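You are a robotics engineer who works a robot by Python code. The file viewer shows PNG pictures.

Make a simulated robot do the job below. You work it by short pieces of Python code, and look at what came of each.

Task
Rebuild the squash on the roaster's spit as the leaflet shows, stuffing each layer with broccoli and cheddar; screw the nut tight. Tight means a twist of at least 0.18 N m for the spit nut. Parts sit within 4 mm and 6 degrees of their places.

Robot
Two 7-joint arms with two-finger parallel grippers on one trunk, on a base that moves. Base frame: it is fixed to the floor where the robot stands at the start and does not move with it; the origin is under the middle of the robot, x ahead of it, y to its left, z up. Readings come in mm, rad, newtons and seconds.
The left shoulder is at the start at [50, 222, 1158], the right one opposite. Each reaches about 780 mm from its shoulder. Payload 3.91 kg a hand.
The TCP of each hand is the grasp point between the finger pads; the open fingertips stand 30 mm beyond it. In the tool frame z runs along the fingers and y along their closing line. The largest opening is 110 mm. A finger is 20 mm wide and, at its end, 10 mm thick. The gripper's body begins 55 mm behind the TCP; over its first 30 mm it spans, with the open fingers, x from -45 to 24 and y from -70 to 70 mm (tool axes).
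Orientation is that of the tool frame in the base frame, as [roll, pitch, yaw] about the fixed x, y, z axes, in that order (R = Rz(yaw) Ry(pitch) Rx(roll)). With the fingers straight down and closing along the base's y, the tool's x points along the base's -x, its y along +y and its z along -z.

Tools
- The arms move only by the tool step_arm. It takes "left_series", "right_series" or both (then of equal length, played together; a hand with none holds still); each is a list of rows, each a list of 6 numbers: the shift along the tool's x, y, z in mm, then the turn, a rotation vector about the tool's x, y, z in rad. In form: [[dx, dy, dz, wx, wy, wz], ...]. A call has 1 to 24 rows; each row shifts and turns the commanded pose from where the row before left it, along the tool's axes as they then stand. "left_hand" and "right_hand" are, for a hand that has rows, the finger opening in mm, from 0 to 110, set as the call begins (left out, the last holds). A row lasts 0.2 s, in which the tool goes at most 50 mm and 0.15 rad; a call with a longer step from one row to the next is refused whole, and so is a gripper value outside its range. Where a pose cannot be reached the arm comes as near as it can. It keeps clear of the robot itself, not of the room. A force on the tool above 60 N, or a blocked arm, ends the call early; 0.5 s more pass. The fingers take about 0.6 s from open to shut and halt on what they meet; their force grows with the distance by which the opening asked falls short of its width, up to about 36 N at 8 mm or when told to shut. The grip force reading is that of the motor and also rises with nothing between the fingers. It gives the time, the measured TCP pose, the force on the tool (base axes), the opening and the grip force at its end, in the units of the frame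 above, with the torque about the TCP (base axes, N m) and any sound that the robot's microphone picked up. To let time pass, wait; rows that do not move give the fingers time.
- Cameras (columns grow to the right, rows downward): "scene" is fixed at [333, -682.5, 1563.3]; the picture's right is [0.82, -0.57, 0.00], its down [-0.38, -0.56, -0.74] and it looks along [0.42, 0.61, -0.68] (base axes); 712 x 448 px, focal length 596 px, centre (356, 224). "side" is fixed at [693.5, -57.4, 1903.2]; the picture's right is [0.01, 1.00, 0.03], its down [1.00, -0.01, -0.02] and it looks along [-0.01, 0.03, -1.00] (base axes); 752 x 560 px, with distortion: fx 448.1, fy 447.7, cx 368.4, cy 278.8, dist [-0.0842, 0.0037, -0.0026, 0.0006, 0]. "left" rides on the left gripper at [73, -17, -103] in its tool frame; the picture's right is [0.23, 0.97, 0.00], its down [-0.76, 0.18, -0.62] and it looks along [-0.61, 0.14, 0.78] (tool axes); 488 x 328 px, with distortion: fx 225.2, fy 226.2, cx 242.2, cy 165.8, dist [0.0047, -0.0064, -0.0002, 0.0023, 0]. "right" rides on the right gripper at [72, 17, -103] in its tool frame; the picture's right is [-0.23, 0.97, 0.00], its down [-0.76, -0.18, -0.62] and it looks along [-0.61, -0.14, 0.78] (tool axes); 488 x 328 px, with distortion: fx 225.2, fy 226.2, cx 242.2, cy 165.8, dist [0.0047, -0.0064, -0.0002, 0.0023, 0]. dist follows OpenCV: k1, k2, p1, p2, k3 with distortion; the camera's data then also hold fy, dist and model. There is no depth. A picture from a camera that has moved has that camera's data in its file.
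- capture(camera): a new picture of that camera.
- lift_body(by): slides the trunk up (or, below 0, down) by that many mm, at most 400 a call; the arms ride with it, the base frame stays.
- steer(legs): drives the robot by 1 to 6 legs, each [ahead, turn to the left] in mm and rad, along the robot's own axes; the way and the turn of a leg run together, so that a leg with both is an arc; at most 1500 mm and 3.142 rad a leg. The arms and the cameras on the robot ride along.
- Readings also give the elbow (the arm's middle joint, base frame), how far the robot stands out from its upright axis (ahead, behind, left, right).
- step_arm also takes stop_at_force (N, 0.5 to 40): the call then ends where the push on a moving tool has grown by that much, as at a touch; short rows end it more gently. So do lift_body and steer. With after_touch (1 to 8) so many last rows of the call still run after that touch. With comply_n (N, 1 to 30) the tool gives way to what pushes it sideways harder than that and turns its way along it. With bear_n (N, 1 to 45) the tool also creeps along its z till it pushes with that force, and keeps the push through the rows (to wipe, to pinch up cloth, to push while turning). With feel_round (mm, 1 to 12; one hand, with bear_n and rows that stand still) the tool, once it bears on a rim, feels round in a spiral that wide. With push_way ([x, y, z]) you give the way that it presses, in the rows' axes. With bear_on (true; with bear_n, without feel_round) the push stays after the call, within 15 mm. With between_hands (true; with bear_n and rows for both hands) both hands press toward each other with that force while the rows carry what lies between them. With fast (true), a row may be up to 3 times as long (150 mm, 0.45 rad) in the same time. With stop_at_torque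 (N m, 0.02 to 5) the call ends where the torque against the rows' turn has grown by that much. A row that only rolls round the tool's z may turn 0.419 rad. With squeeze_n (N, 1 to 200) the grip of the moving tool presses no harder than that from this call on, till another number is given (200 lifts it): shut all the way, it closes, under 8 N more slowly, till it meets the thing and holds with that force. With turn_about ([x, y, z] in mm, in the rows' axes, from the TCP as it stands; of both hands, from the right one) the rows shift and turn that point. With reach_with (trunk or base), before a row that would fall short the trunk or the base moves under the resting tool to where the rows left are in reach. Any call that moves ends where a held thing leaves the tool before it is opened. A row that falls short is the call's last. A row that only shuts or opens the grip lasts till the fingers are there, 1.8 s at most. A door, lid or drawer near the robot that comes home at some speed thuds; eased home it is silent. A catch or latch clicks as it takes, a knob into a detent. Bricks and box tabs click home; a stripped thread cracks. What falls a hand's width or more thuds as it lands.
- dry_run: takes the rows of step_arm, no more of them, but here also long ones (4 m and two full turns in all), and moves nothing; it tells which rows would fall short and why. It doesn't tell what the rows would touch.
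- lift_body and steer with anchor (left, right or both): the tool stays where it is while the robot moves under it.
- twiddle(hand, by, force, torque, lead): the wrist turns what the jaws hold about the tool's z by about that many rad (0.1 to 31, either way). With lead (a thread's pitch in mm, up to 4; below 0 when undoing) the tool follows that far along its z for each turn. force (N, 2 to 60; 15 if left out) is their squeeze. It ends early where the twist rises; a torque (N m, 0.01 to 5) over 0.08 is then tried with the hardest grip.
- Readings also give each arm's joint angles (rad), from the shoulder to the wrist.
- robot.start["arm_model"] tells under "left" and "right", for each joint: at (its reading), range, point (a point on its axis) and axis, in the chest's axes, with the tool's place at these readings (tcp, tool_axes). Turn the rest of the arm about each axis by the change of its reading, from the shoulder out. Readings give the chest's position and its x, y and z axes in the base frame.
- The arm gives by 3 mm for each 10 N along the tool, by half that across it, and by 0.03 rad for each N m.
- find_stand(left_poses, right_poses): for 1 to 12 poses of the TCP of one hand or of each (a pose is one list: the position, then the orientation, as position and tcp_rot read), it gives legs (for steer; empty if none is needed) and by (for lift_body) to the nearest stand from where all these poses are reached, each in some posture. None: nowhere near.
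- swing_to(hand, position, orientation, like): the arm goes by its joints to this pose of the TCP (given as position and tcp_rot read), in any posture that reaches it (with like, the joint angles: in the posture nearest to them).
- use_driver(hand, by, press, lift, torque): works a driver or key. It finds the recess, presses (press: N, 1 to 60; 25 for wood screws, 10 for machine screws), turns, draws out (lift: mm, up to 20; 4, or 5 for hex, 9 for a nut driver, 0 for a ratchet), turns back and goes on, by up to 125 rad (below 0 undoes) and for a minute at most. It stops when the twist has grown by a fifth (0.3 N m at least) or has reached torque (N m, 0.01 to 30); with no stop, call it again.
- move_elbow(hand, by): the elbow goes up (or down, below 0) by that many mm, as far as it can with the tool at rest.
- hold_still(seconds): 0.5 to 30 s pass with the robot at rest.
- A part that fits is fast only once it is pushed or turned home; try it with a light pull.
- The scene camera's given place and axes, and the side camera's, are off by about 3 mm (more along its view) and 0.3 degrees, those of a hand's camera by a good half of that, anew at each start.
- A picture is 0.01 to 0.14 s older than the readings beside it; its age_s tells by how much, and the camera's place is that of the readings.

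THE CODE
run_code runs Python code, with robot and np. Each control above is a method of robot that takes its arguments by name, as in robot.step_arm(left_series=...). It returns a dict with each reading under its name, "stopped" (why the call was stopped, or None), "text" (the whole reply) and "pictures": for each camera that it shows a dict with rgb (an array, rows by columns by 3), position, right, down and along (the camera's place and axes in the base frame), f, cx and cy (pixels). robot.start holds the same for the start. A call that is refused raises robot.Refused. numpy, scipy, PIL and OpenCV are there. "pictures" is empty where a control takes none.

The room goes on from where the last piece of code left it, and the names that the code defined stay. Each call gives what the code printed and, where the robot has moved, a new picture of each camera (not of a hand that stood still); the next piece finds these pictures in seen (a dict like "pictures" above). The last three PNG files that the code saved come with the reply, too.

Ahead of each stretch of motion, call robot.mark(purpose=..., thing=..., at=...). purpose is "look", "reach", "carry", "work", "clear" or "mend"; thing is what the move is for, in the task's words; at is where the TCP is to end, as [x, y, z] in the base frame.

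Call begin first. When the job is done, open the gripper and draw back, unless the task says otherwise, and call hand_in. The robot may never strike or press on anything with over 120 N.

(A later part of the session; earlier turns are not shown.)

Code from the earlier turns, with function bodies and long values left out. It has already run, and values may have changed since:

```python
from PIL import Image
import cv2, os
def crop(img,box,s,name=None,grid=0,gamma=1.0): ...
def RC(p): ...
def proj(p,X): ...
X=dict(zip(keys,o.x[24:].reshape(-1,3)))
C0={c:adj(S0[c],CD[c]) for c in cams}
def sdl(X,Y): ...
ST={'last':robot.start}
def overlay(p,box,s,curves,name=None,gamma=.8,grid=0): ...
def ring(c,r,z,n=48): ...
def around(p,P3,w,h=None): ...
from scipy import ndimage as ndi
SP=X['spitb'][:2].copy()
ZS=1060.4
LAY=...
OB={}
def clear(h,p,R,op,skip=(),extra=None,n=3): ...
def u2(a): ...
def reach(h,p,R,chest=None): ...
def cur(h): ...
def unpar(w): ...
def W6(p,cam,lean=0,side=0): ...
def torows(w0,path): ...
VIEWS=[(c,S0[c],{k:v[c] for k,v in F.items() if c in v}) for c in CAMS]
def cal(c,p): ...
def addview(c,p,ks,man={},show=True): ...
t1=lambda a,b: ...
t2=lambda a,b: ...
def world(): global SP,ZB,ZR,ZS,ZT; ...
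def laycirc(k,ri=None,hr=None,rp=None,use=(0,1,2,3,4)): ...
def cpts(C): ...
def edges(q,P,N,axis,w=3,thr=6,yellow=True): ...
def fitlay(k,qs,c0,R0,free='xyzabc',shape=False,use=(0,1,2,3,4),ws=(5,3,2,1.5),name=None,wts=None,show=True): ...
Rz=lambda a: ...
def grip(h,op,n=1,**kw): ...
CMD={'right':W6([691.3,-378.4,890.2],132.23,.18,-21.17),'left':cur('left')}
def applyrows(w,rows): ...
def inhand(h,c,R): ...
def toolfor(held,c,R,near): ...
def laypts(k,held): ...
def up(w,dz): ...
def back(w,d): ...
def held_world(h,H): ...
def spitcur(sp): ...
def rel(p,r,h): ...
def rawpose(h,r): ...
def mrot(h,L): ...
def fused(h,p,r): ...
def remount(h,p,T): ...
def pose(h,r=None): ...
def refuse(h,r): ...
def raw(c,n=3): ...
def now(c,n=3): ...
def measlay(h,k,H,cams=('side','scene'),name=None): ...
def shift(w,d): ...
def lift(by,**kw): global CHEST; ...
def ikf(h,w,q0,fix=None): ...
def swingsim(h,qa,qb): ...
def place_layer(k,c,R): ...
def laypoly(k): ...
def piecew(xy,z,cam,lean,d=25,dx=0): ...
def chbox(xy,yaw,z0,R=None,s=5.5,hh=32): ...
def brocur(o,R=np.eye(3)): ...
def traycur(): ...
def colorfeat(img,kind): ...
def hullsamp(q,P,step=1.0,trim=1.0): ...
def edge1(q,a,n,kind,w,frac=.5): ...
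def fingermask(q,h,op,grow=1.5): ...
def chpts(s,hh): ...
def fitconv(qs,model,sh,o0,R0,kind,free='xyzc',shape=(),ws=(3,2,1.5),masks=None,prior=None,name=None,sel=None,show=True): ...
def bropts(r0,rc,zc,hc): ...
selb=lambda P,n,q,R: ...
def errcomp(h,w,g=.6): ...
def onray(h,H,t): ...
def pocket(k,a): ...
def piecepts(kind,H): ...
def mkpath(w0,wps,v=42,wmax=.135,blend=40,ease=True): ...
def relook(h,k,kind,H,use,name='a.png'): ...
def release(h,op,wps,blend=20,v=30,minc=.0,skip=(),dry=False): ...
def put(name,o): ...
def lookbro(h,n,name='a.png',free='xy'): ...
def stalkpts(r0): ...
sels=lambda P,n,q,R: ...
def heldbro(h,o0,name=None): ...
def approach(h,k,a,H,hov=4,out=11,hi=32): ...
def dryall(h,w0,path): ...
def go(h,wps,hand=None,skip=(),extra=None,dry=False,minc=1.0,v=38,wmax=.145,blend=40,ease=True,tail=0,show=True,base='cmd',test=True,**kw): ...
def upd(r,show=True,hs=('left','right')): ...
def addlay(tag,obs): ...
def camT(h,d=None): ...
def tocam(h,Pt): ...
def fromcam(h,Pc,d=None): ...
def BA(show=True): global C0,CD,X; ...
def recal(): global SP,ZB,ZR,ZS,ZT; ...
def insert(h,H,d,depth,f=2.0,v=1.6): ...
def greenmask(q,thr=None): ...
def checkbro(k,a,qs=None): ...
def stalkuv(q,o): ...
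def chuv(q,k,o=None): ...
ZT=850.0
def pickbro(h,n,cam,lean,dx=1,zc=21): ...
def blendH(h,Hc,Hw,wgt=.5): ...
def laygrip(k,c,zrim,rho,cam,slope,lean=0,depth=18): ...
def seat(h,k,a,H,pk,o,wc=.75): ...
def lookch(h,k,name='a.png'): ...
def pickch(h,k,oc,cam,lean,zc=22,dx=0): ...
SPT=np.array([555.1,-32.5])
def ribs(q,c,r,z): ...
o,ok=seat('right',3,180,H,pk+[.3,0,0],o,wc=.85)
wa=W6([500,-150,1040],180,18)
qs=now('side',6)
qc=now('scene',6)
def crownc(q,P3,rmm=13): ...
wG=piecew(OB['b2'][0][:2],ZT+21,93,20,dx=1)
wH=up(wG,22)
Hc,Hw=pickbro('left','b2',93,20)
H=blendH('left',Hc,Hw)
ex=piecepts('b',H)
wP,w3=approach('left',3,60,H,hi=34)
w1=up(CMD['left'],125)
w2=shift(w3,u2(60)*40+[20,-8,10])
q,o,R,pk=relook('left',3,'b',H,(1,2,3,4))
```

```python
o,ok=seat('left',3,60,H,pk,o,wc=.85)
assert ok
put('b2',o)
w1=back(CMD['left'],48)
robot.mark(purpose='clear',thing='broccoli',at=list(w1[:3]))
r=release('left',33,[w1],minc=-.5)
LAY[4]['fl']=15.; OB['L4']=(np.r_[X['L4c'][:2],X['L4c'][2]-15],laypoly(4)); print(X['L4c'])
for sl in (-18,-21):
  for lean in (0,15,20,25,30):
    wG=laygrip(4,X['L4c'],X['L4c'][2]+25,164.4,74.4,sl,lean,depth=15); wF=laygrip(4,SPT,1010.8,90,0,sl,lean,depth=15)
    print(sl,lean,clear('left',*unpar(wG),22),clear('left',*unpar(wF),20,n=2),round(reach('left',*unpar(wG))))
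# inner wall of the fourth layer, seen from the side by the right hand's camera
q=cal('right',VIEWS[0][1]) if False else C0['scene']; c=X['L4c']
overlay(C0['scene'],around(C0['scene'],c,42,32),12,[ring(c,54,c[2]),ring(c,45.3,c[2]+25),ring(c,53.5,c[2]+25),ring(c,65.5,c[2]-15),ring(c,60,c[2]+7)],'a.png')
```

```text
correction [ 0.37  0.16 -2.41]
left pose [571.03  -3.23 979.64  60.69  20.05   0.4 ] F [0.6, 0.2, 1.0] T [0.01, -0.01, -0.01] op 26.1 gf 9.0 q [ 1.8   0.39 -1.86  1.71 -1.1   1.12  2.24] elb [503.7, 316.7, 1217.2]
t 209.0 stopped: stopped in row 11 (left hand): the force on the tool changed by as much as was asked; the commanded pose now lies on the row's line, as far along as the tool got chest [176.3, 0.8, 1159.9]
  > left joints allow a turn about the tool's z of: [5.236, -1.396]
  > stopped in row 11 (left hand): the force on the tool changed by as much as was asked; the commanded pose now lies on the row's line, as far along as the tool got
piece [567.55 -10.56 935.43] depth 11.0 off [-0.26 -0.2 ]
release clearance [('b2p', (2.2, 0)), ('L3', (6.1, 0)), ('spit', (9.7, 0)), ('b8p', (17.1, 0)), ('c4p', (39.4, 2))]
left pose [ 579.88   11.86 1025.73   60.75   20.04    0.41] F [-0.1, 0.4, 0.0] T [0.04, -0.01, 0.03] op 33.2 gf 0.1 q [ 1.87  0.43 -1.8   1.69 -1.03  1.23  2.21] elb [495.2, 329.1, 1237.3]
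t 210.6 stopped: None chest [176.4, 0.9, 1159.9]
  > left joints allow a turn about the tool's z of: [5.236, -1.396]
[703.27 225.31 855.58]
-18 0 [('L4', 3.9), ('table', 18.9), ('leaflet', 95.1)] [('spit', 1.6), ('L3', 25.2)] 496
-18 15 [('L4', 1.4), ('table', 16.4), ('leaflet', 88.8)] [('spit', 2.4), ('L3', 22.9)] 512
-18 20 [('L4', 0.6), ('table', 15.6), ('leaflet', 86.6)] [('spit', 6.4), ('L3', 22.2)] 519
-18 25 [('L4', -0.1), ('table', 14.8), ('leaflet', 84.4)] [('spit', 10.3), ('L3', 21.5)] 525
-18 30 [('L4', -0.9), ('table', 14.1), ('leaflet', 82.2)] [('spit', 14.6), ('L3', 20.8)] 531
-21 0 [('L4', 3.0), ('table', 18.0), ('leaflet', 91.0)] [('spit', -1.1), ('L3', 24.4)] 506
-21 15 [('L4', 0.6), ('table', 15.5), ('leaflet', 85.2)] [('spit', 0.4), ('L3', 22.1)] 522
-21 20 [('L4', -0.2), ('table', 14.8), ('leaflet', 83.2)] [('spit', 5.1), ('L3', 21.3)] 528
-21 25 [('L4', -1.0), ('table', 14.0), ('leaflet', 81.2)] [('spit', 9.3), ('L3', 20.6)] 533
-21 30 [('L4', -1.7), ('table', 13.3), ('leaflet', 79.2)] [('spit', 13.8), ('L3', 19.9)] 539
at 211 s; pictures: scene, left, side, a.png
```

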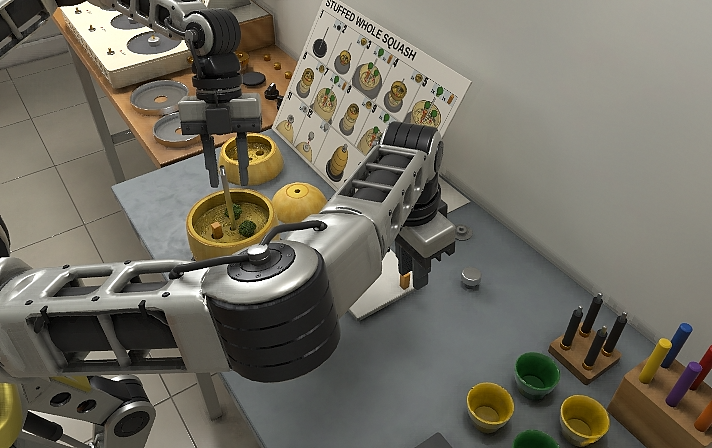

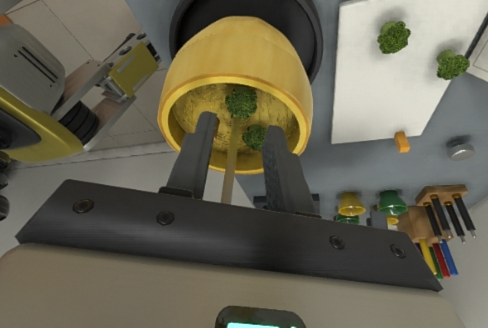

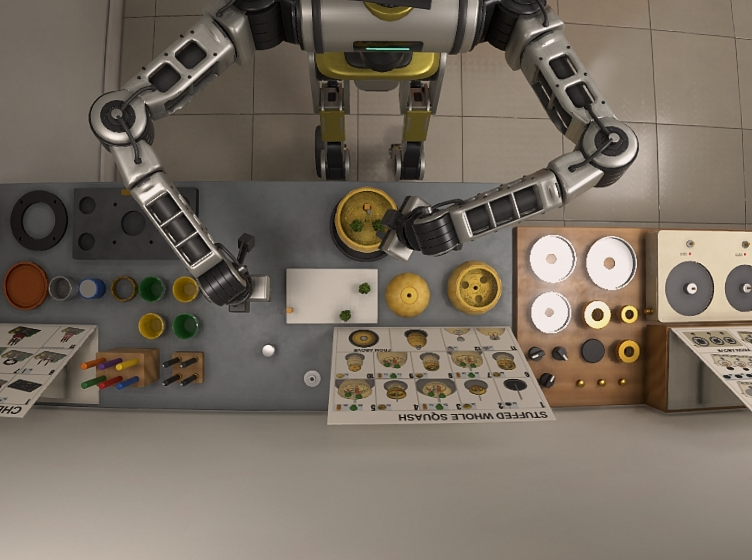

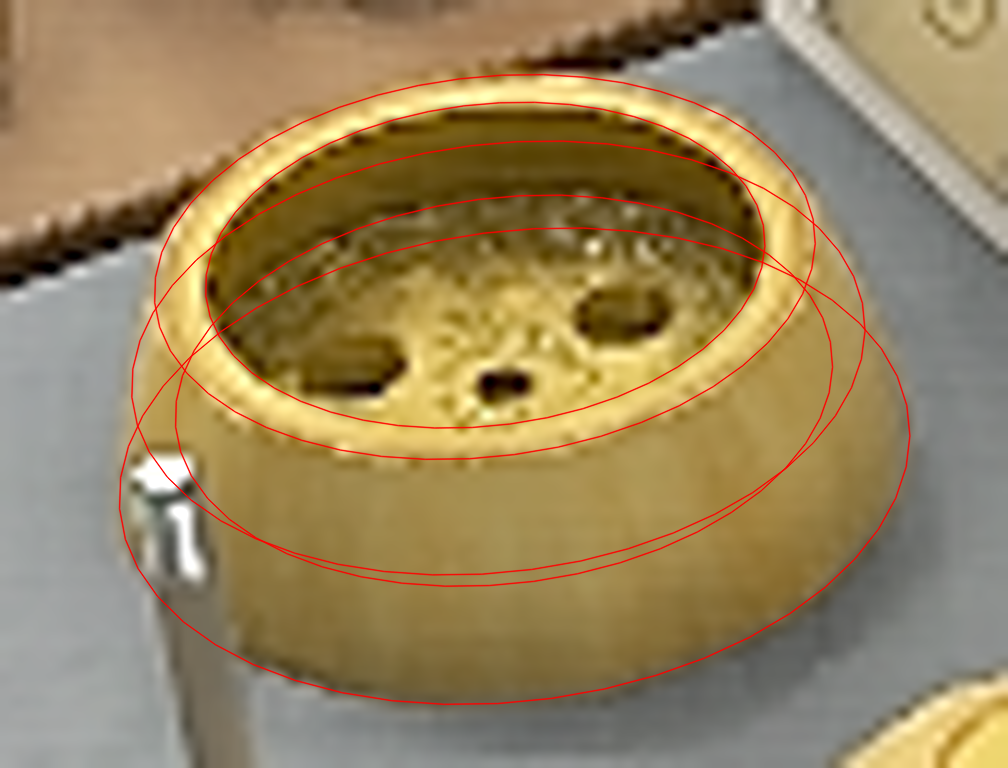

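```python
qs=now('side',6); checkbro(3,60,qs)
wG=laygrip(4,X['L4c'],X['L4c'][2]+25,164.4,74.4,-19,23,depth=14.3); print(clear('left',*unpar(wG),19))
wH=back(wG,34); wA=back(wG,80); w2=W6([620,110,1045],66,22,8)
robot.mark(purpose='reach',thing='fourth squash layer',at=list(wG[:3]))
r=go('left',[w2,wA,wH],hand=19,blend=[50,28],minc=6)
c4,R4,_=fitlay(4,[now('left',4)],X['L4c'],Rz(14.4),name='a.png')
qs=now('side',6); qc=now('scene',6); checkbro(3,60,qs)
Image.fromarray(np.hstack([cv2.resize(crop(q_['rgb'],around(q_,np.r_[SP,960],w_),s_),(600,600)) for q_,w_,s_ in[(qs,36,10),(qc,55,7)]])).save('b.png')
```

```text
crown [572.92  -8.26 955.8 ] r 12.8 off pocket [5.5  1.19] radial 3.7287909094110487
[('L4', 1.0), ('table', 16.0), ('leaflet', 84.3)]
13 rows; clearance [('L4', (9.8, 12)), ('L3', (24.1, 0)), ('spit', (39.7, 0)), ('b2p', (40.4, 0)), ('table', (45.6, 12))]
left pose [676.97 257.41 920.29  74.14  23.11  18.82] F [-0.4, 0.3, 0.0] T [-0.03, 0.0, -0.02] op 19.8 gf 0.0 q [ 1.58  0.62 -1.89  0.96 -0.97  1.62  1.63] elb [478.6, 378.9, 1152.9]
t 213.6 stopped: None chest [176.4, 0.9, 1159.9]
  > left joints allow a turn about the tool's z of: [4.712, -1.396]
   to goal [ 1.51  1.52 -2.08 -0.26  0.11 -0.18]  to cmd [ 1.51  1.52 -2.08 -0.26  0.11 -0.18]
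L4 c [704.61 225.98 855.53] tilt(deg x,y) [ 0.16 -0.14] yaw 14.3 shape [45.29 24.98  8.8 ] n [154] mad 0.13
crown [567.86  -8.92 955.8 ] r 11.6 off pocket [0.43 0.52] radial 0.6633921100072653
at 214 s; pictures: scene, left, side, a.png, b.png
```

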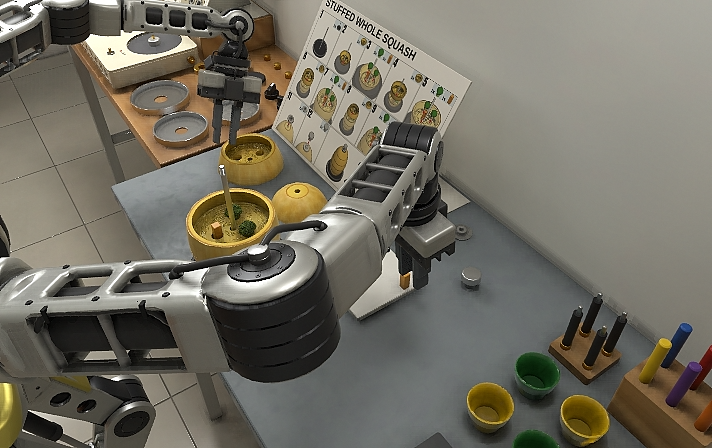

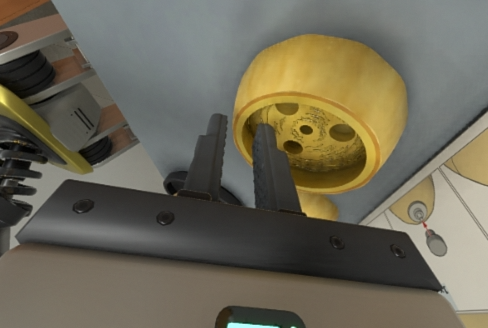

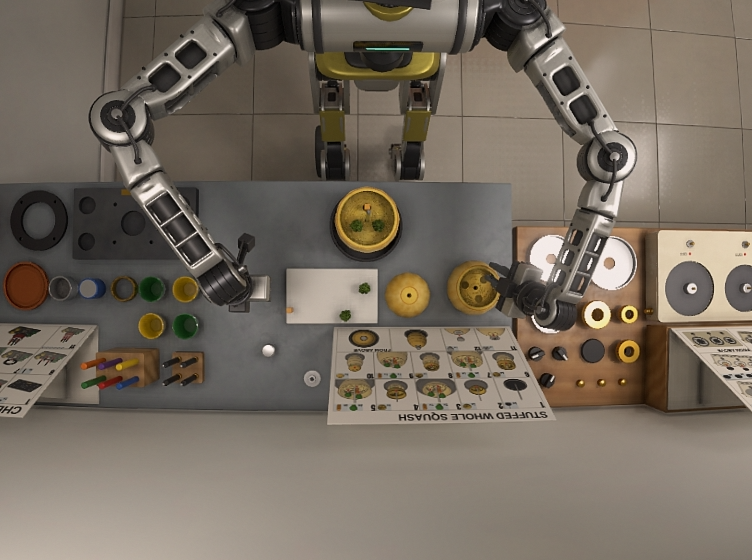

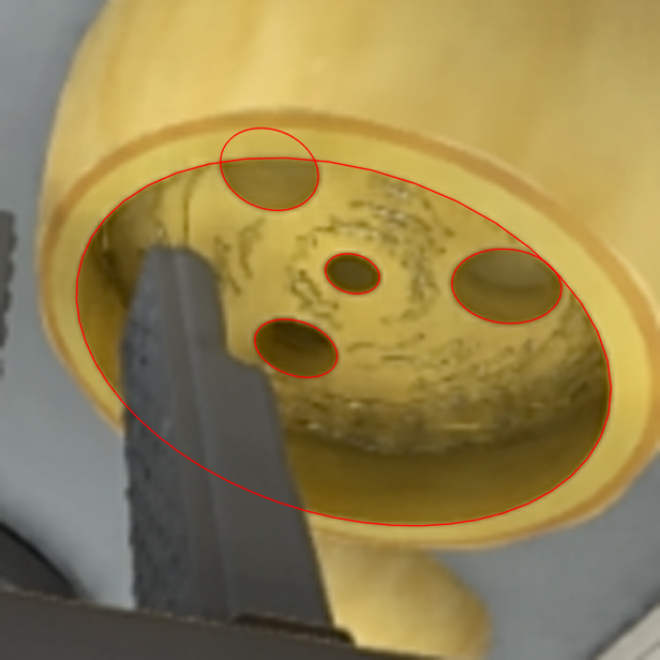

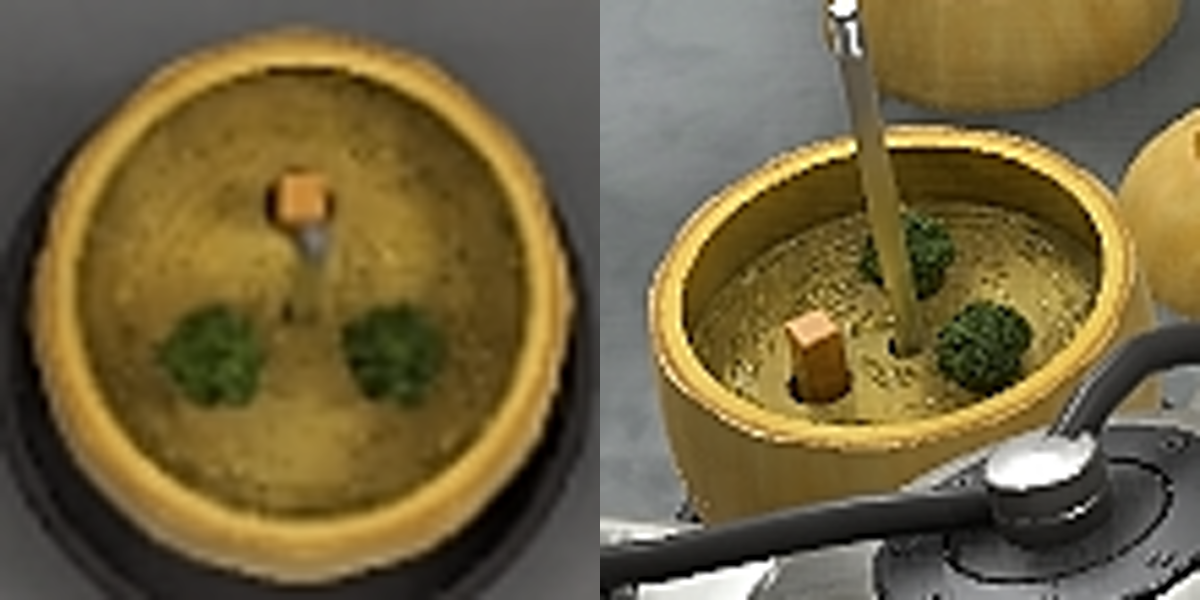

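```python
cc=.7*c4+.3*X['L4c']; OB['L4']=(cc-[0,0,15],laypoly(4))
wG=laygrip(4,cc,cc[2]+25,164.4,74.4,-19,23,depth=14.3)
r=go('left',[errcomp('left',wG,.5)],v=10,minc=-1.5)
r=grip('left',0,squeeze_n=200)
cg,Rg,_=fitlay(4,[now('left')],c4,R4)
H=inhand('left',cg,Rg); print(H[0])
wT=toolfor(H,np.r_[SPT,ZS+15+10],Rz(-60),0); print(wT)
robot.mark(purpose='carry',thing='fourth squash layer',at=list(wT[:3]-[0,0,102]))
r=go('left',[shift(CMD['left'],[-3,0,25])],skip=('L4','table'),v=14)
c,R,_=fitlay(4,[now('left')],*held_world('left',H),ws=(7,5,3,2,1.5),name='a.png')
H=inhand('left',c,R); print(H[0]); ex=laypts(4,H)
wT=toolfor(H,np.r_[SPT,ZS+15+10],Rz(-60),0); print(wT,clear('left',*unpar(up(wT,-102)),19,('L4',)))
```

```text
5 rows; clearance [('L4', (1.9, 4)), ('table', (16.9, 4)), ('leaflet', (84.6, 4)), ('tray', (229.9, 4)), ('arm', (317.4, 4))]
left pose [663.66 246.3  893.59  74.16  23.11  18.78] F [-0.2, -0.3, 0.0] T [0.0, -0.02, 0.01] op 19.8 gf 0.0 q [ 1.56  0.64 -1.94  1.04 -0.95  1.53  1.66] elb [477.5, 383.9, 1150.9]
t 215.0 stopped: None chest [177.4, 0.0, 1161.1]
  > left joints allow a turn about the tool's z of: [4.712, -1.396]
   to goal [ 1.4   0.76 -0.16 -0.24  0.11 -0.22]  to cmd [ 1.4   0.76 -0.16 -0.24  0.11 -0.22]
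left pose [663.5  246.49 893.6   74.15  23.12  18.78] F [-0.4, 0.6, 0.6] T [-0.03, 0.03, 0.0] op 10.3 gf 36.2 q [ 1.56  0.64 -1.94  1.04 -0.95  1.53  1.66] elb [477.5, 383.9, 1150.9]
t 215.6 stopped: None chest [177.3, 0.1, 1161.1]
  > left joints allow a turn about the tool's z of: [4.712, -1.396]
L4 c [704.58 226.19 855.97] tilt(deg x,y) [ 0.1 -0.2] yaw 14.0 shape [45.29 24.98  8.8 ] n [141] mad 0.15
[ 0.65 54.78 22.68]
[ 563.4    12.68 1124.95    0.09   23.29   18.63]
4 rows; clearance [('leaflet', (89.2, 0)), ('tray', (231.9, 0)), ('arm', (318.2, 0))]
left pose [660.47 247.05 917.98  74.24  23.03  18.97] F [0.5, -0.5, -2.0] T [0.04, 0.06, -0.01] op 10.3 gf 36.4 q [ 1.61  0.67 -1.94  1.1  -0.95  1.56  1.69] elb [472.3, 392.4, 1164.7]
t 216.7 stopped: None chest [177.5, 0.1, 1161.1]
  > left joints allow a turn about the tool's z of: [4.712, -1.396]
   to goal [ 1.21  1.51 -0.77 -0.16  0.03 -0.03]  to cmd [ 1.21  1.51 -0.77 -0.16  0.03 -0.03]
L4 c [701.48 226.81 880.08] tilt(deg x,y) [ 0.3  -0.29] yaw 13.9 shape [45.29 24.98  8.8 ] n [144] mad 0.14
[ 0.63 54.84 22.8 ]
[ 563.33   12.75 1125.04    0.24   23.24   18.6 ] [('spit', 9.2), ('L3', 22.2), ('b2p', 24.4)]
at 217 s; pictures: scene, left, side, a.png
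```

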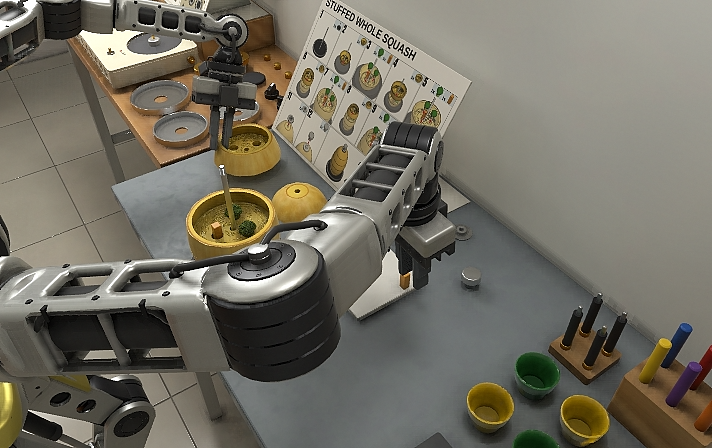

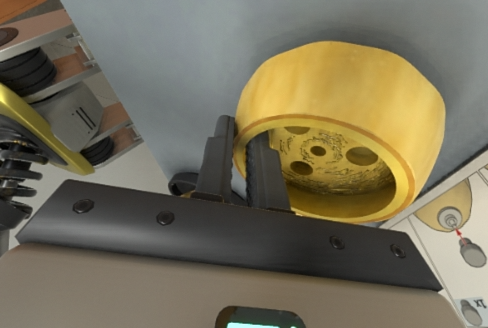

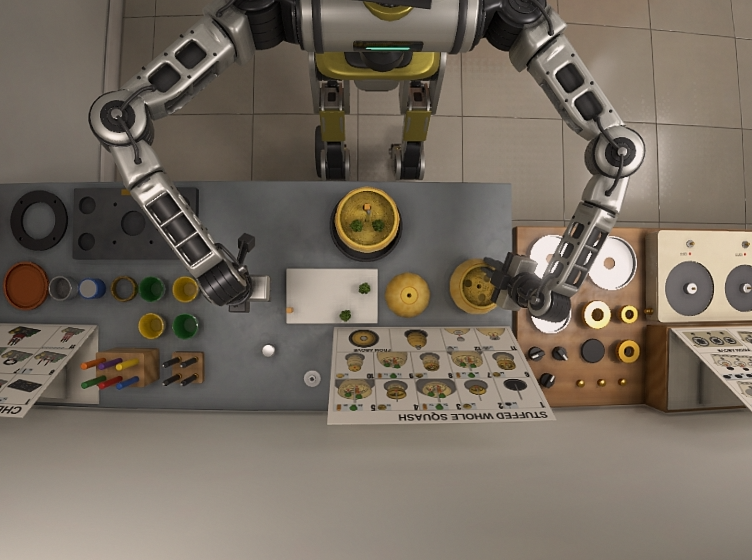

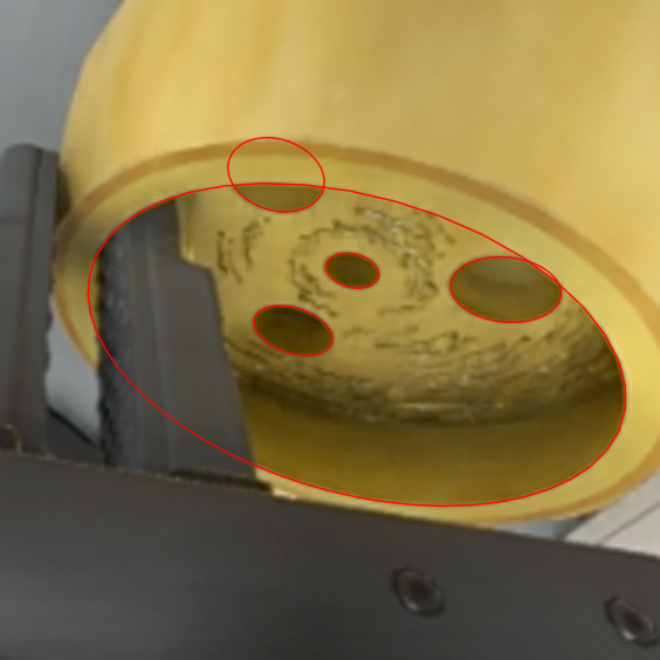

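```python
w1=shift(CMD['left'],[-14,-8,90]); w1[3]-=14; w2=wT.copy(); w2[:2]+=(w1[:2]-wT[:2])*.55; w2[2]+=14; w2[3]+=24
r=go('left',[w1,w2,wT],skip=('L4','table'),extra=ex,blend=[60,60],v=34,minc=8)
pl=raw('left',4); ps=raw('side',4); pc=raw('scene',4)
c,R,_=fitlay(4,[cal('left',pl)],*held_world('left',H)); cs,Rs,_=fitlay(4,[cal('side',ps),cal('scene',pc)],c,R,'xyzc',ws=(2,2,1.5))
fitlay(4,[cal('left',pl),cal('side',ps),cal('scene',pc)],c,R,name='a.png')
```

```text
15 rows; clearance [('spit', (11.7, 13)), ('leaflet', (42.2, 0)), ('lid', (62.5, 1)), ('arm', (158.3, 14)), ('tray', (167.0, 0))]
left pose [ 563.64   15.06 1124.05    0.16   23.2    18.48] F [0.0, 0.4, -1.8] T [0.08, -0.01, -0.01] op 10.2 gf 36.0 q [ 2.13 -0.01 -1.96  1.2  -0.69  1.92  1.15] elb [485.3, 204.4, 1312.4]
t 220.0 stopped: None chest [177.2, 0.2, 1159.0]
  > left joints allow a turn about the tool's z of: [4.189, -2.269]
   to goal [ 0.31  2.31 -0.98 -0.07 -0.04 -0.12]  to cmd [ 0.31  2.31 -0.98 -0.07 -0.04 -0.12]
L4 c [ 555.47  -30.07 1086.49] tilt(deg x,y) [-0.06 -0.17] yaw -59.8 shape [45.29 24.98  8.8 ] n [145] mad 0.1
L4 c [ 554.35  -30.21 1085.42] tilt(deg x,y) [-0.06 -0.17] yaw -59.9 shape [45.29 24.98  8.8 ] n [71, 136] mad 0.14
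L4 c [ 554.36  -30.47 1085.6 ] tilt(deg x,y) [0.25 0.11] yaw -59.9 shape [45.29 24.98  8.8 ] n [143, 72, 133] mad 0.18
at 220 s; pictures: scene, left, side, a.png
```

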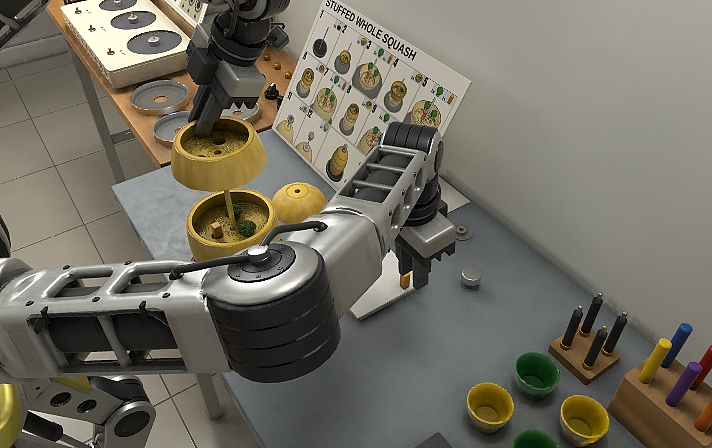

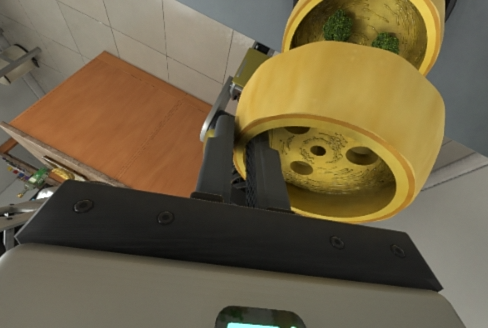

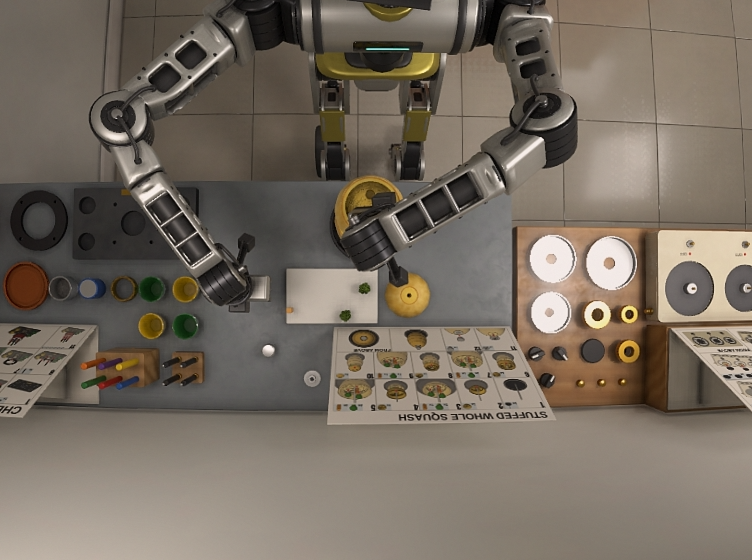

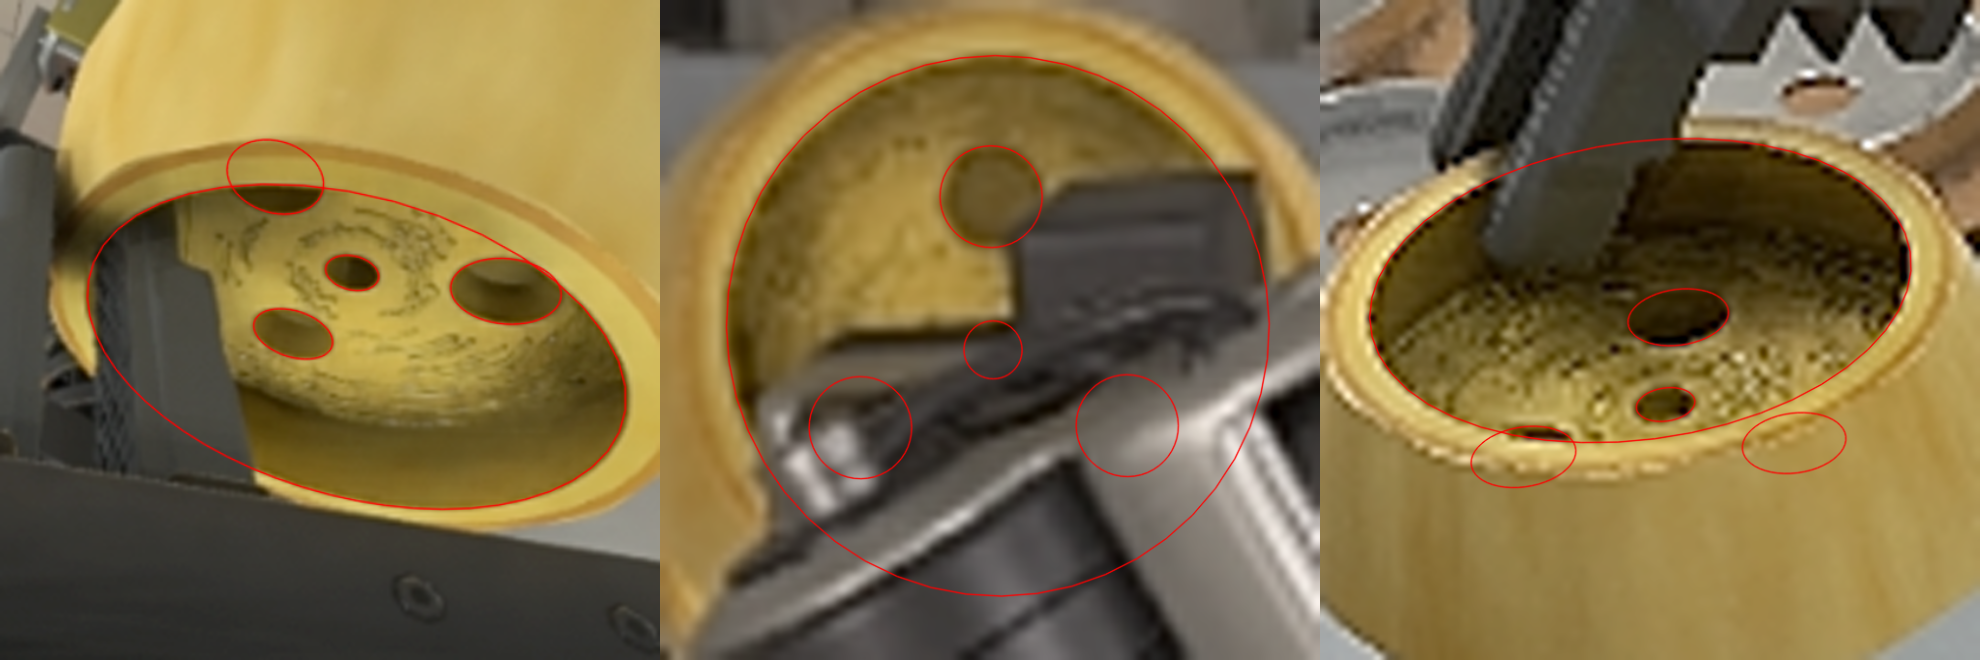

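```python
import inspect
d=SPT-(0.3*c+0.7*cs)[:2]; print(d)
robot.mark(purpose='carry',thing='fourth squash layer',at=list(map(float,shift(CMD['left'],[d[0],d[1],985.8-c[2]])[:3])))
r=go('left',[shift(CMD['left'],[d[0],d[1],ZS+15+3.2-(c[2]+cs[2])/2])],skip=('L4','table'),v=4,tail=1)
c,R,cs=measlay('left',4,H,name='a.png')
print(c,cs,SPT)
```

```text
[ 0.41 -2.33]
3 rows; clearance [('spit', (41.9, 1)), ('arm', (153.8, 1)), ('leaflet', (239.5, 1)), ('tray', (252.7, 1))]
left pose [ 563.33   10.54 1118.1     0.25   23.2    18.49] F [-0.4, 0.0, -2.7] T [0.12, -0.03, 0.0] op 10.2 gf 36.4 q [ 2.12 -0.01 -1.96  1.2  -0.7   1.91  1.16] elb [482.1, 198.6, 1306.9]
t 220.7 stopped: None chest [177.1, 0.2, 1159.0]
  > left joints allow a turn about the tool's z of: [4.189, -2.269]
   to goal [-0.41  0.12 -1.64  0.01 -0.04 -0.11]  to cmd [-0.41  0.12 -1.64  0.01 -0.04 -0.11]
L4 c [ 555.25  -34.6  1080.52] tilt(deg x,y) [-0.06 -0.2 ] yaw -59.7 shape [45.29 24.98  8.8 ] n [145] mad 0.11
L4 c [ 554.47  -32.49 1080.25] tilt(deg x,y) [-0.06 -0.2 ] yaw -59.4 shape [45.29 24.98  8.8 ] n [68, 128] mad 0.11
[ 555.25  -34.6  1080.52] [ 554.47  -32.49 1080.25] [555.1 -32.5]
at 221 s; pictures: scene, left, side, a.png
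```

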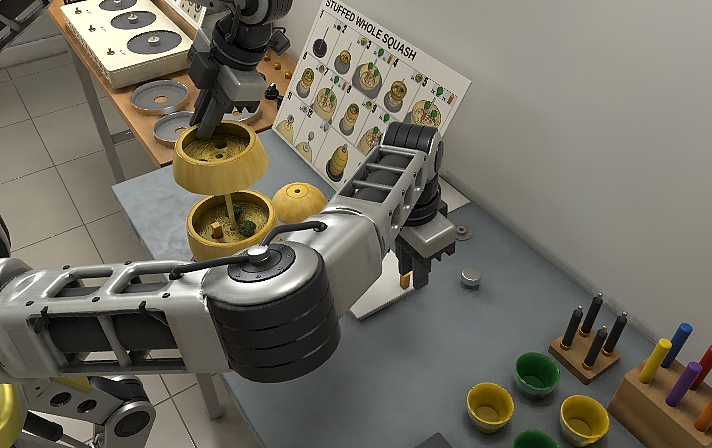

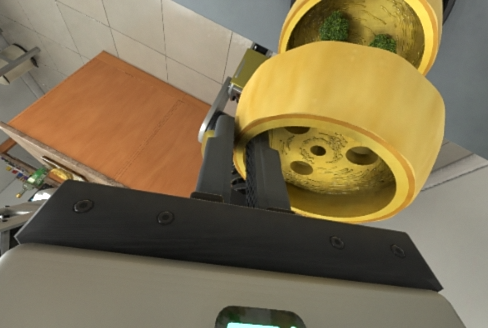

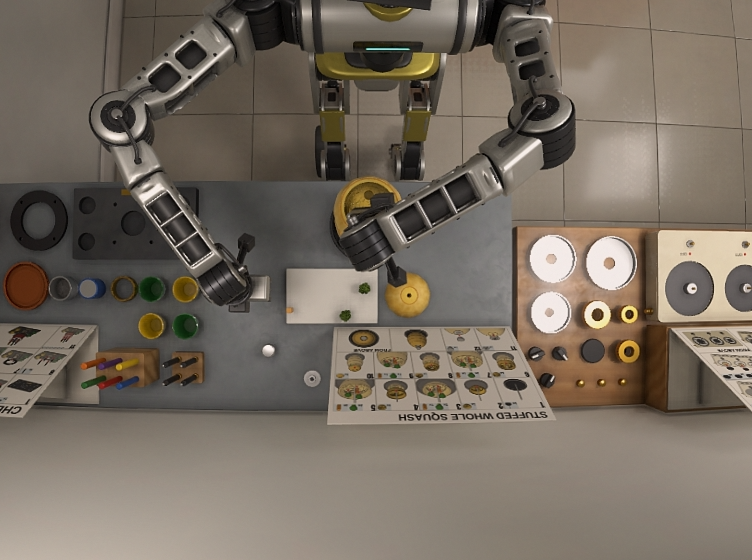

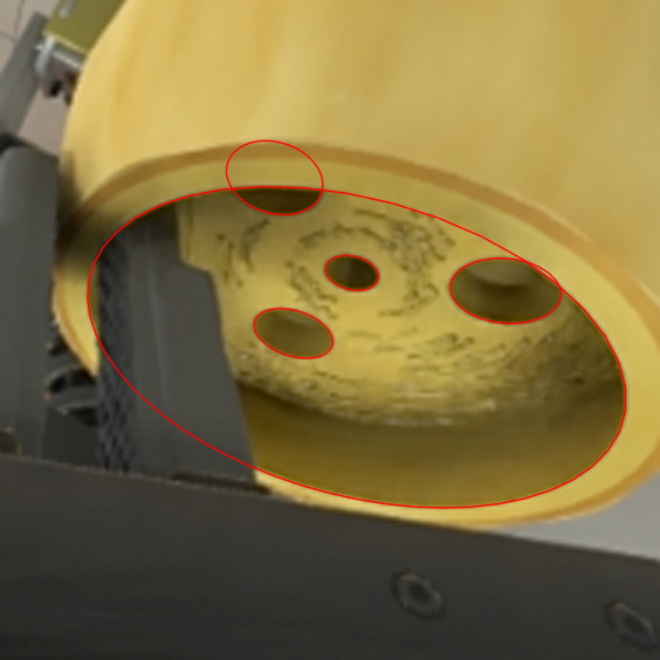

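```python
d=SPT-(0.25*c+0.75*cs)[:2]; print(d)
w1=shift(CMD['left'],[d[0],d[1],-1])
r=go('left',[w1,up(w1,-22)],v=2.2,blend=.5,skip=('L4','table','spit'),stop_at_force=2.5)
print(held_world('left',H)[0])
```

```text
[0.44 0.51]
11 rows; clearance [('arm', (137.9, 10)), ('leaflet', (227.6, 10)), ('tray', (231.3, 10))]
left pose [ 565.61   13.44 1095.87    0.24   23.16   18.46] F [0.0, 0.5, -1.9] T [0.13, -0.05, 0.01] op 10.2 gf 36.2 q [ 2.09 -0.01 -1.98  1.23 -0.72  1.87  1.16] elb [490.4, 200.8, 1300.2]
t 223.2 stopped: None chest [177.1, 0.2, 1159.0]
  > left joints allow a turn about the tool's z of: [4.189, -2.094]
   to goal [ 1.43  2.51 -0.88  0.01 -0.08 -0.14]  to cmd [ 1.43  2.51 -0.88  0.01 -0.08 -0.14]
[ 557.41  -31.9  1058.39]
at 223 s; pictures: scene, left, side
```

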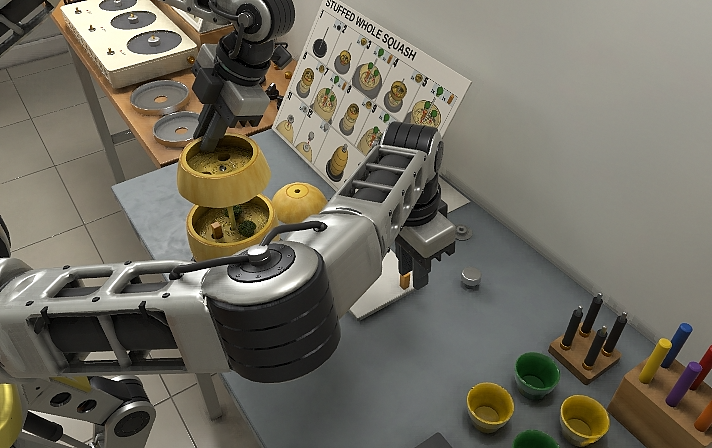

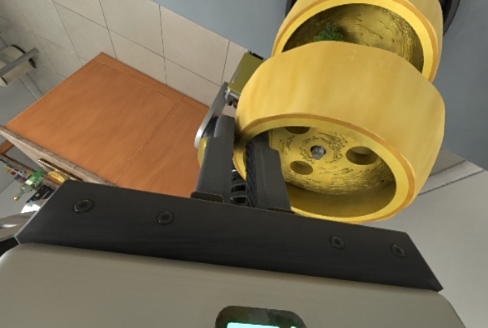

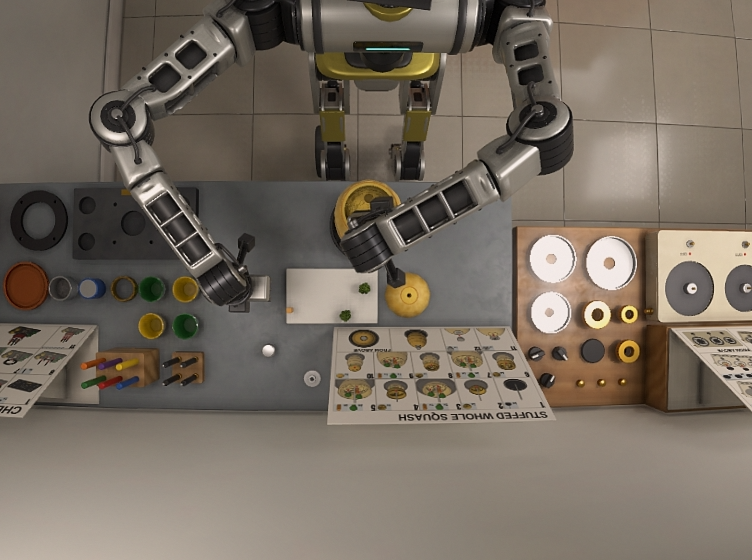

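```python
z=held_world('left',H)[0][2]
r=go('left',[shift(CMD['left'],[-.5,0,985.8+6-z])],v=8,skip=('L4','table','spit'),comply_n=2)
c,R,cs=measlay('left',4,H,name='a.png')
print(c,cs,LAY[3]['pose'][0])
```

```text
10 rows; clearance [('L3', (29.2, 9)), ('b2p', (33.1, 9)), ('c4p', (49.3, 9)), ('arm', (88.8, 9)), ('tray', (172.6, 9))]
left pose [ 564.58   12.72 1029.76    0.21   23.21   18.4 ] F [-0.5, -0.3, -2.0] T [0.14, -0.02, -0.01] op 10.2 gf 35.9 q [ 1.98 -0.01 -2.03  1.3  -0.79  1.73  1.18] elb [504.8, 202.8, 1270.3]
t 225.5 stopped: None chest [177.1, 0.2, 1159.0]
  > left joints allow a turn about the tool's z of: [4.363, -2.094]
   to goal [ 0.9   1.79 -0.4  -0.03 -0.03 -0.2 ]  to cmd [ 0.9   1.79 -0.4  -0.03 -0.03 -0.2 ]
L4 c [556.47 -32.37 992.15] tilt(deg x,y) [-0.05 -0.26] yaw -60.0 shape [45.29 24.98  8.8 ] n [130] mad 0.12
L4 c [555.34 -31.86 991.13] tilt(deg x,y) [-0.05 -0.26] yaw -59.7 shape [45.29 24.98  8.8 ] n [70, 123] mad 0.14
[556.47 -32.37 992.15] [555.34 -31.86 991.13] [554.43 -32.54 945.8 ]
at 226 s; pictures: scene, left, side, a.png
```

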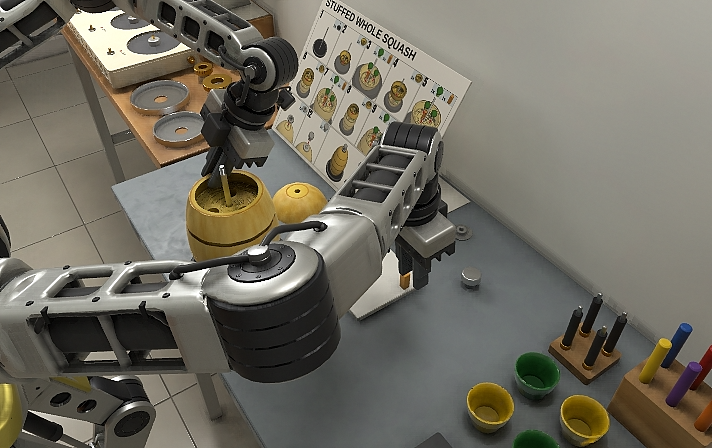

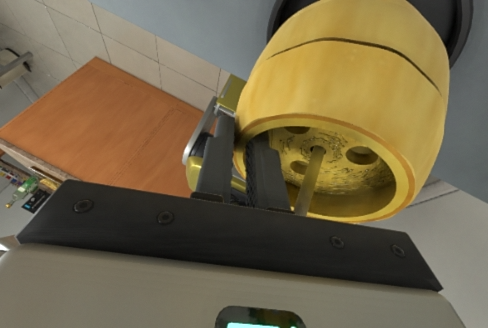

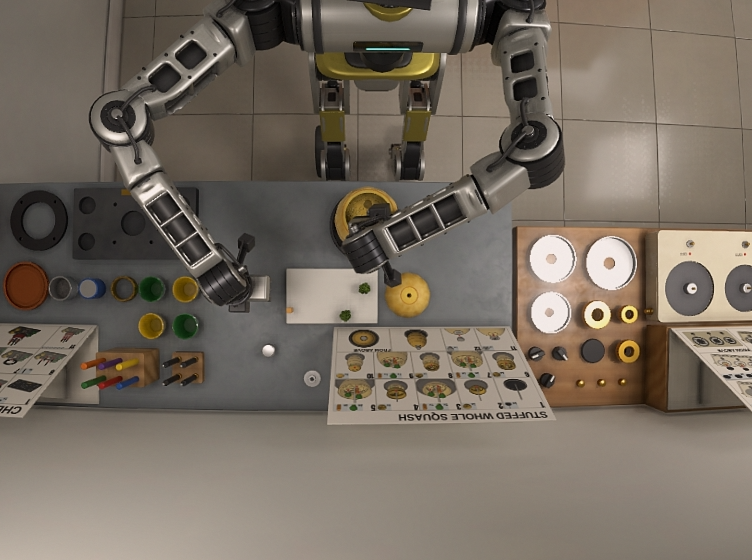

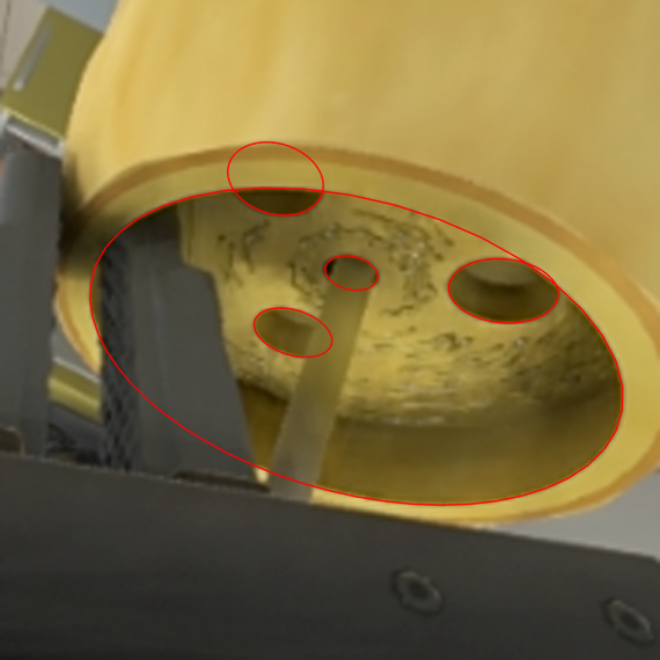

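```python
r=go('left',[shift(CMD['left'],[-.6,-.4,-9])],v=1.5,ease=False,skip=('L4','table','spit'),stop_at_force=4.5)
c,R,cs=measlay('left',4,H,name='a.png')
print(c,cs,LAY[3]['pose'][0])
```

```text
7 rows; clearance [('L3', (20.9, 6)), ('b2p', (24.8, 6)), ('c4p', (42.5, 6)), ('b8p', (58.1, 6)), ('arm', (81.8, 6))]
left pose [ 564.36   13.27 1023.9     0.29   23.15   18.41] F [0.4, -0.6, -2.3] T [0.11, -0.06, -0.01] op 10.2 gf 35.7 q [ 1.97 -0.01 -2.04  1.3  -0.8   1.72  1.18] elb [504.2, 200.4, 1267.9]
t 227.5 stopped: stopped in row 7 (left hand): the force on the tool changed by as much as was asked; the commanded pose now lies on the row's line, as far along as the tool got chest [177.1, 0.2, 1159.0]
  > left joints allow a turn about the tool's z of: [4.363, -2.094]
  > stopped in row 7 (left hand): the force on the tool changed by as much as was asked; the commanded pose now lies on the row's line, as far along as the tool got
STOPPED stopped in row 7 (left hand): the force on the tool changed by as much as was asked; the commanded pose now lies on the row's line, as far along as the tool got
   to goal [ 1.28  2.74  2.75  0.06 -0.09 -0.19]  to cmd [0. 0. 0. 0. 0. 0.]
L4 c [556.37 -31.82 986.25] tilt(deg x,y) [-0.13 -0.3 ] yaw -59.9 shape [45.29 24.98  8.8 ] n [130] mad 0.12
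L4 c [555.36 -32.12 985.42] tilt(deg x,y) [-0.13 -0.3 ] yaw -59.8 shape [45.29 24.98  8.8 ] n [70, 134] mad 0.12
[556.37 -31.82 986.25] [555.36 -32.12 985.42] [554.43 -32.54 945.8 ]
at 227 s; pictures: scene, left, side, a.png
```

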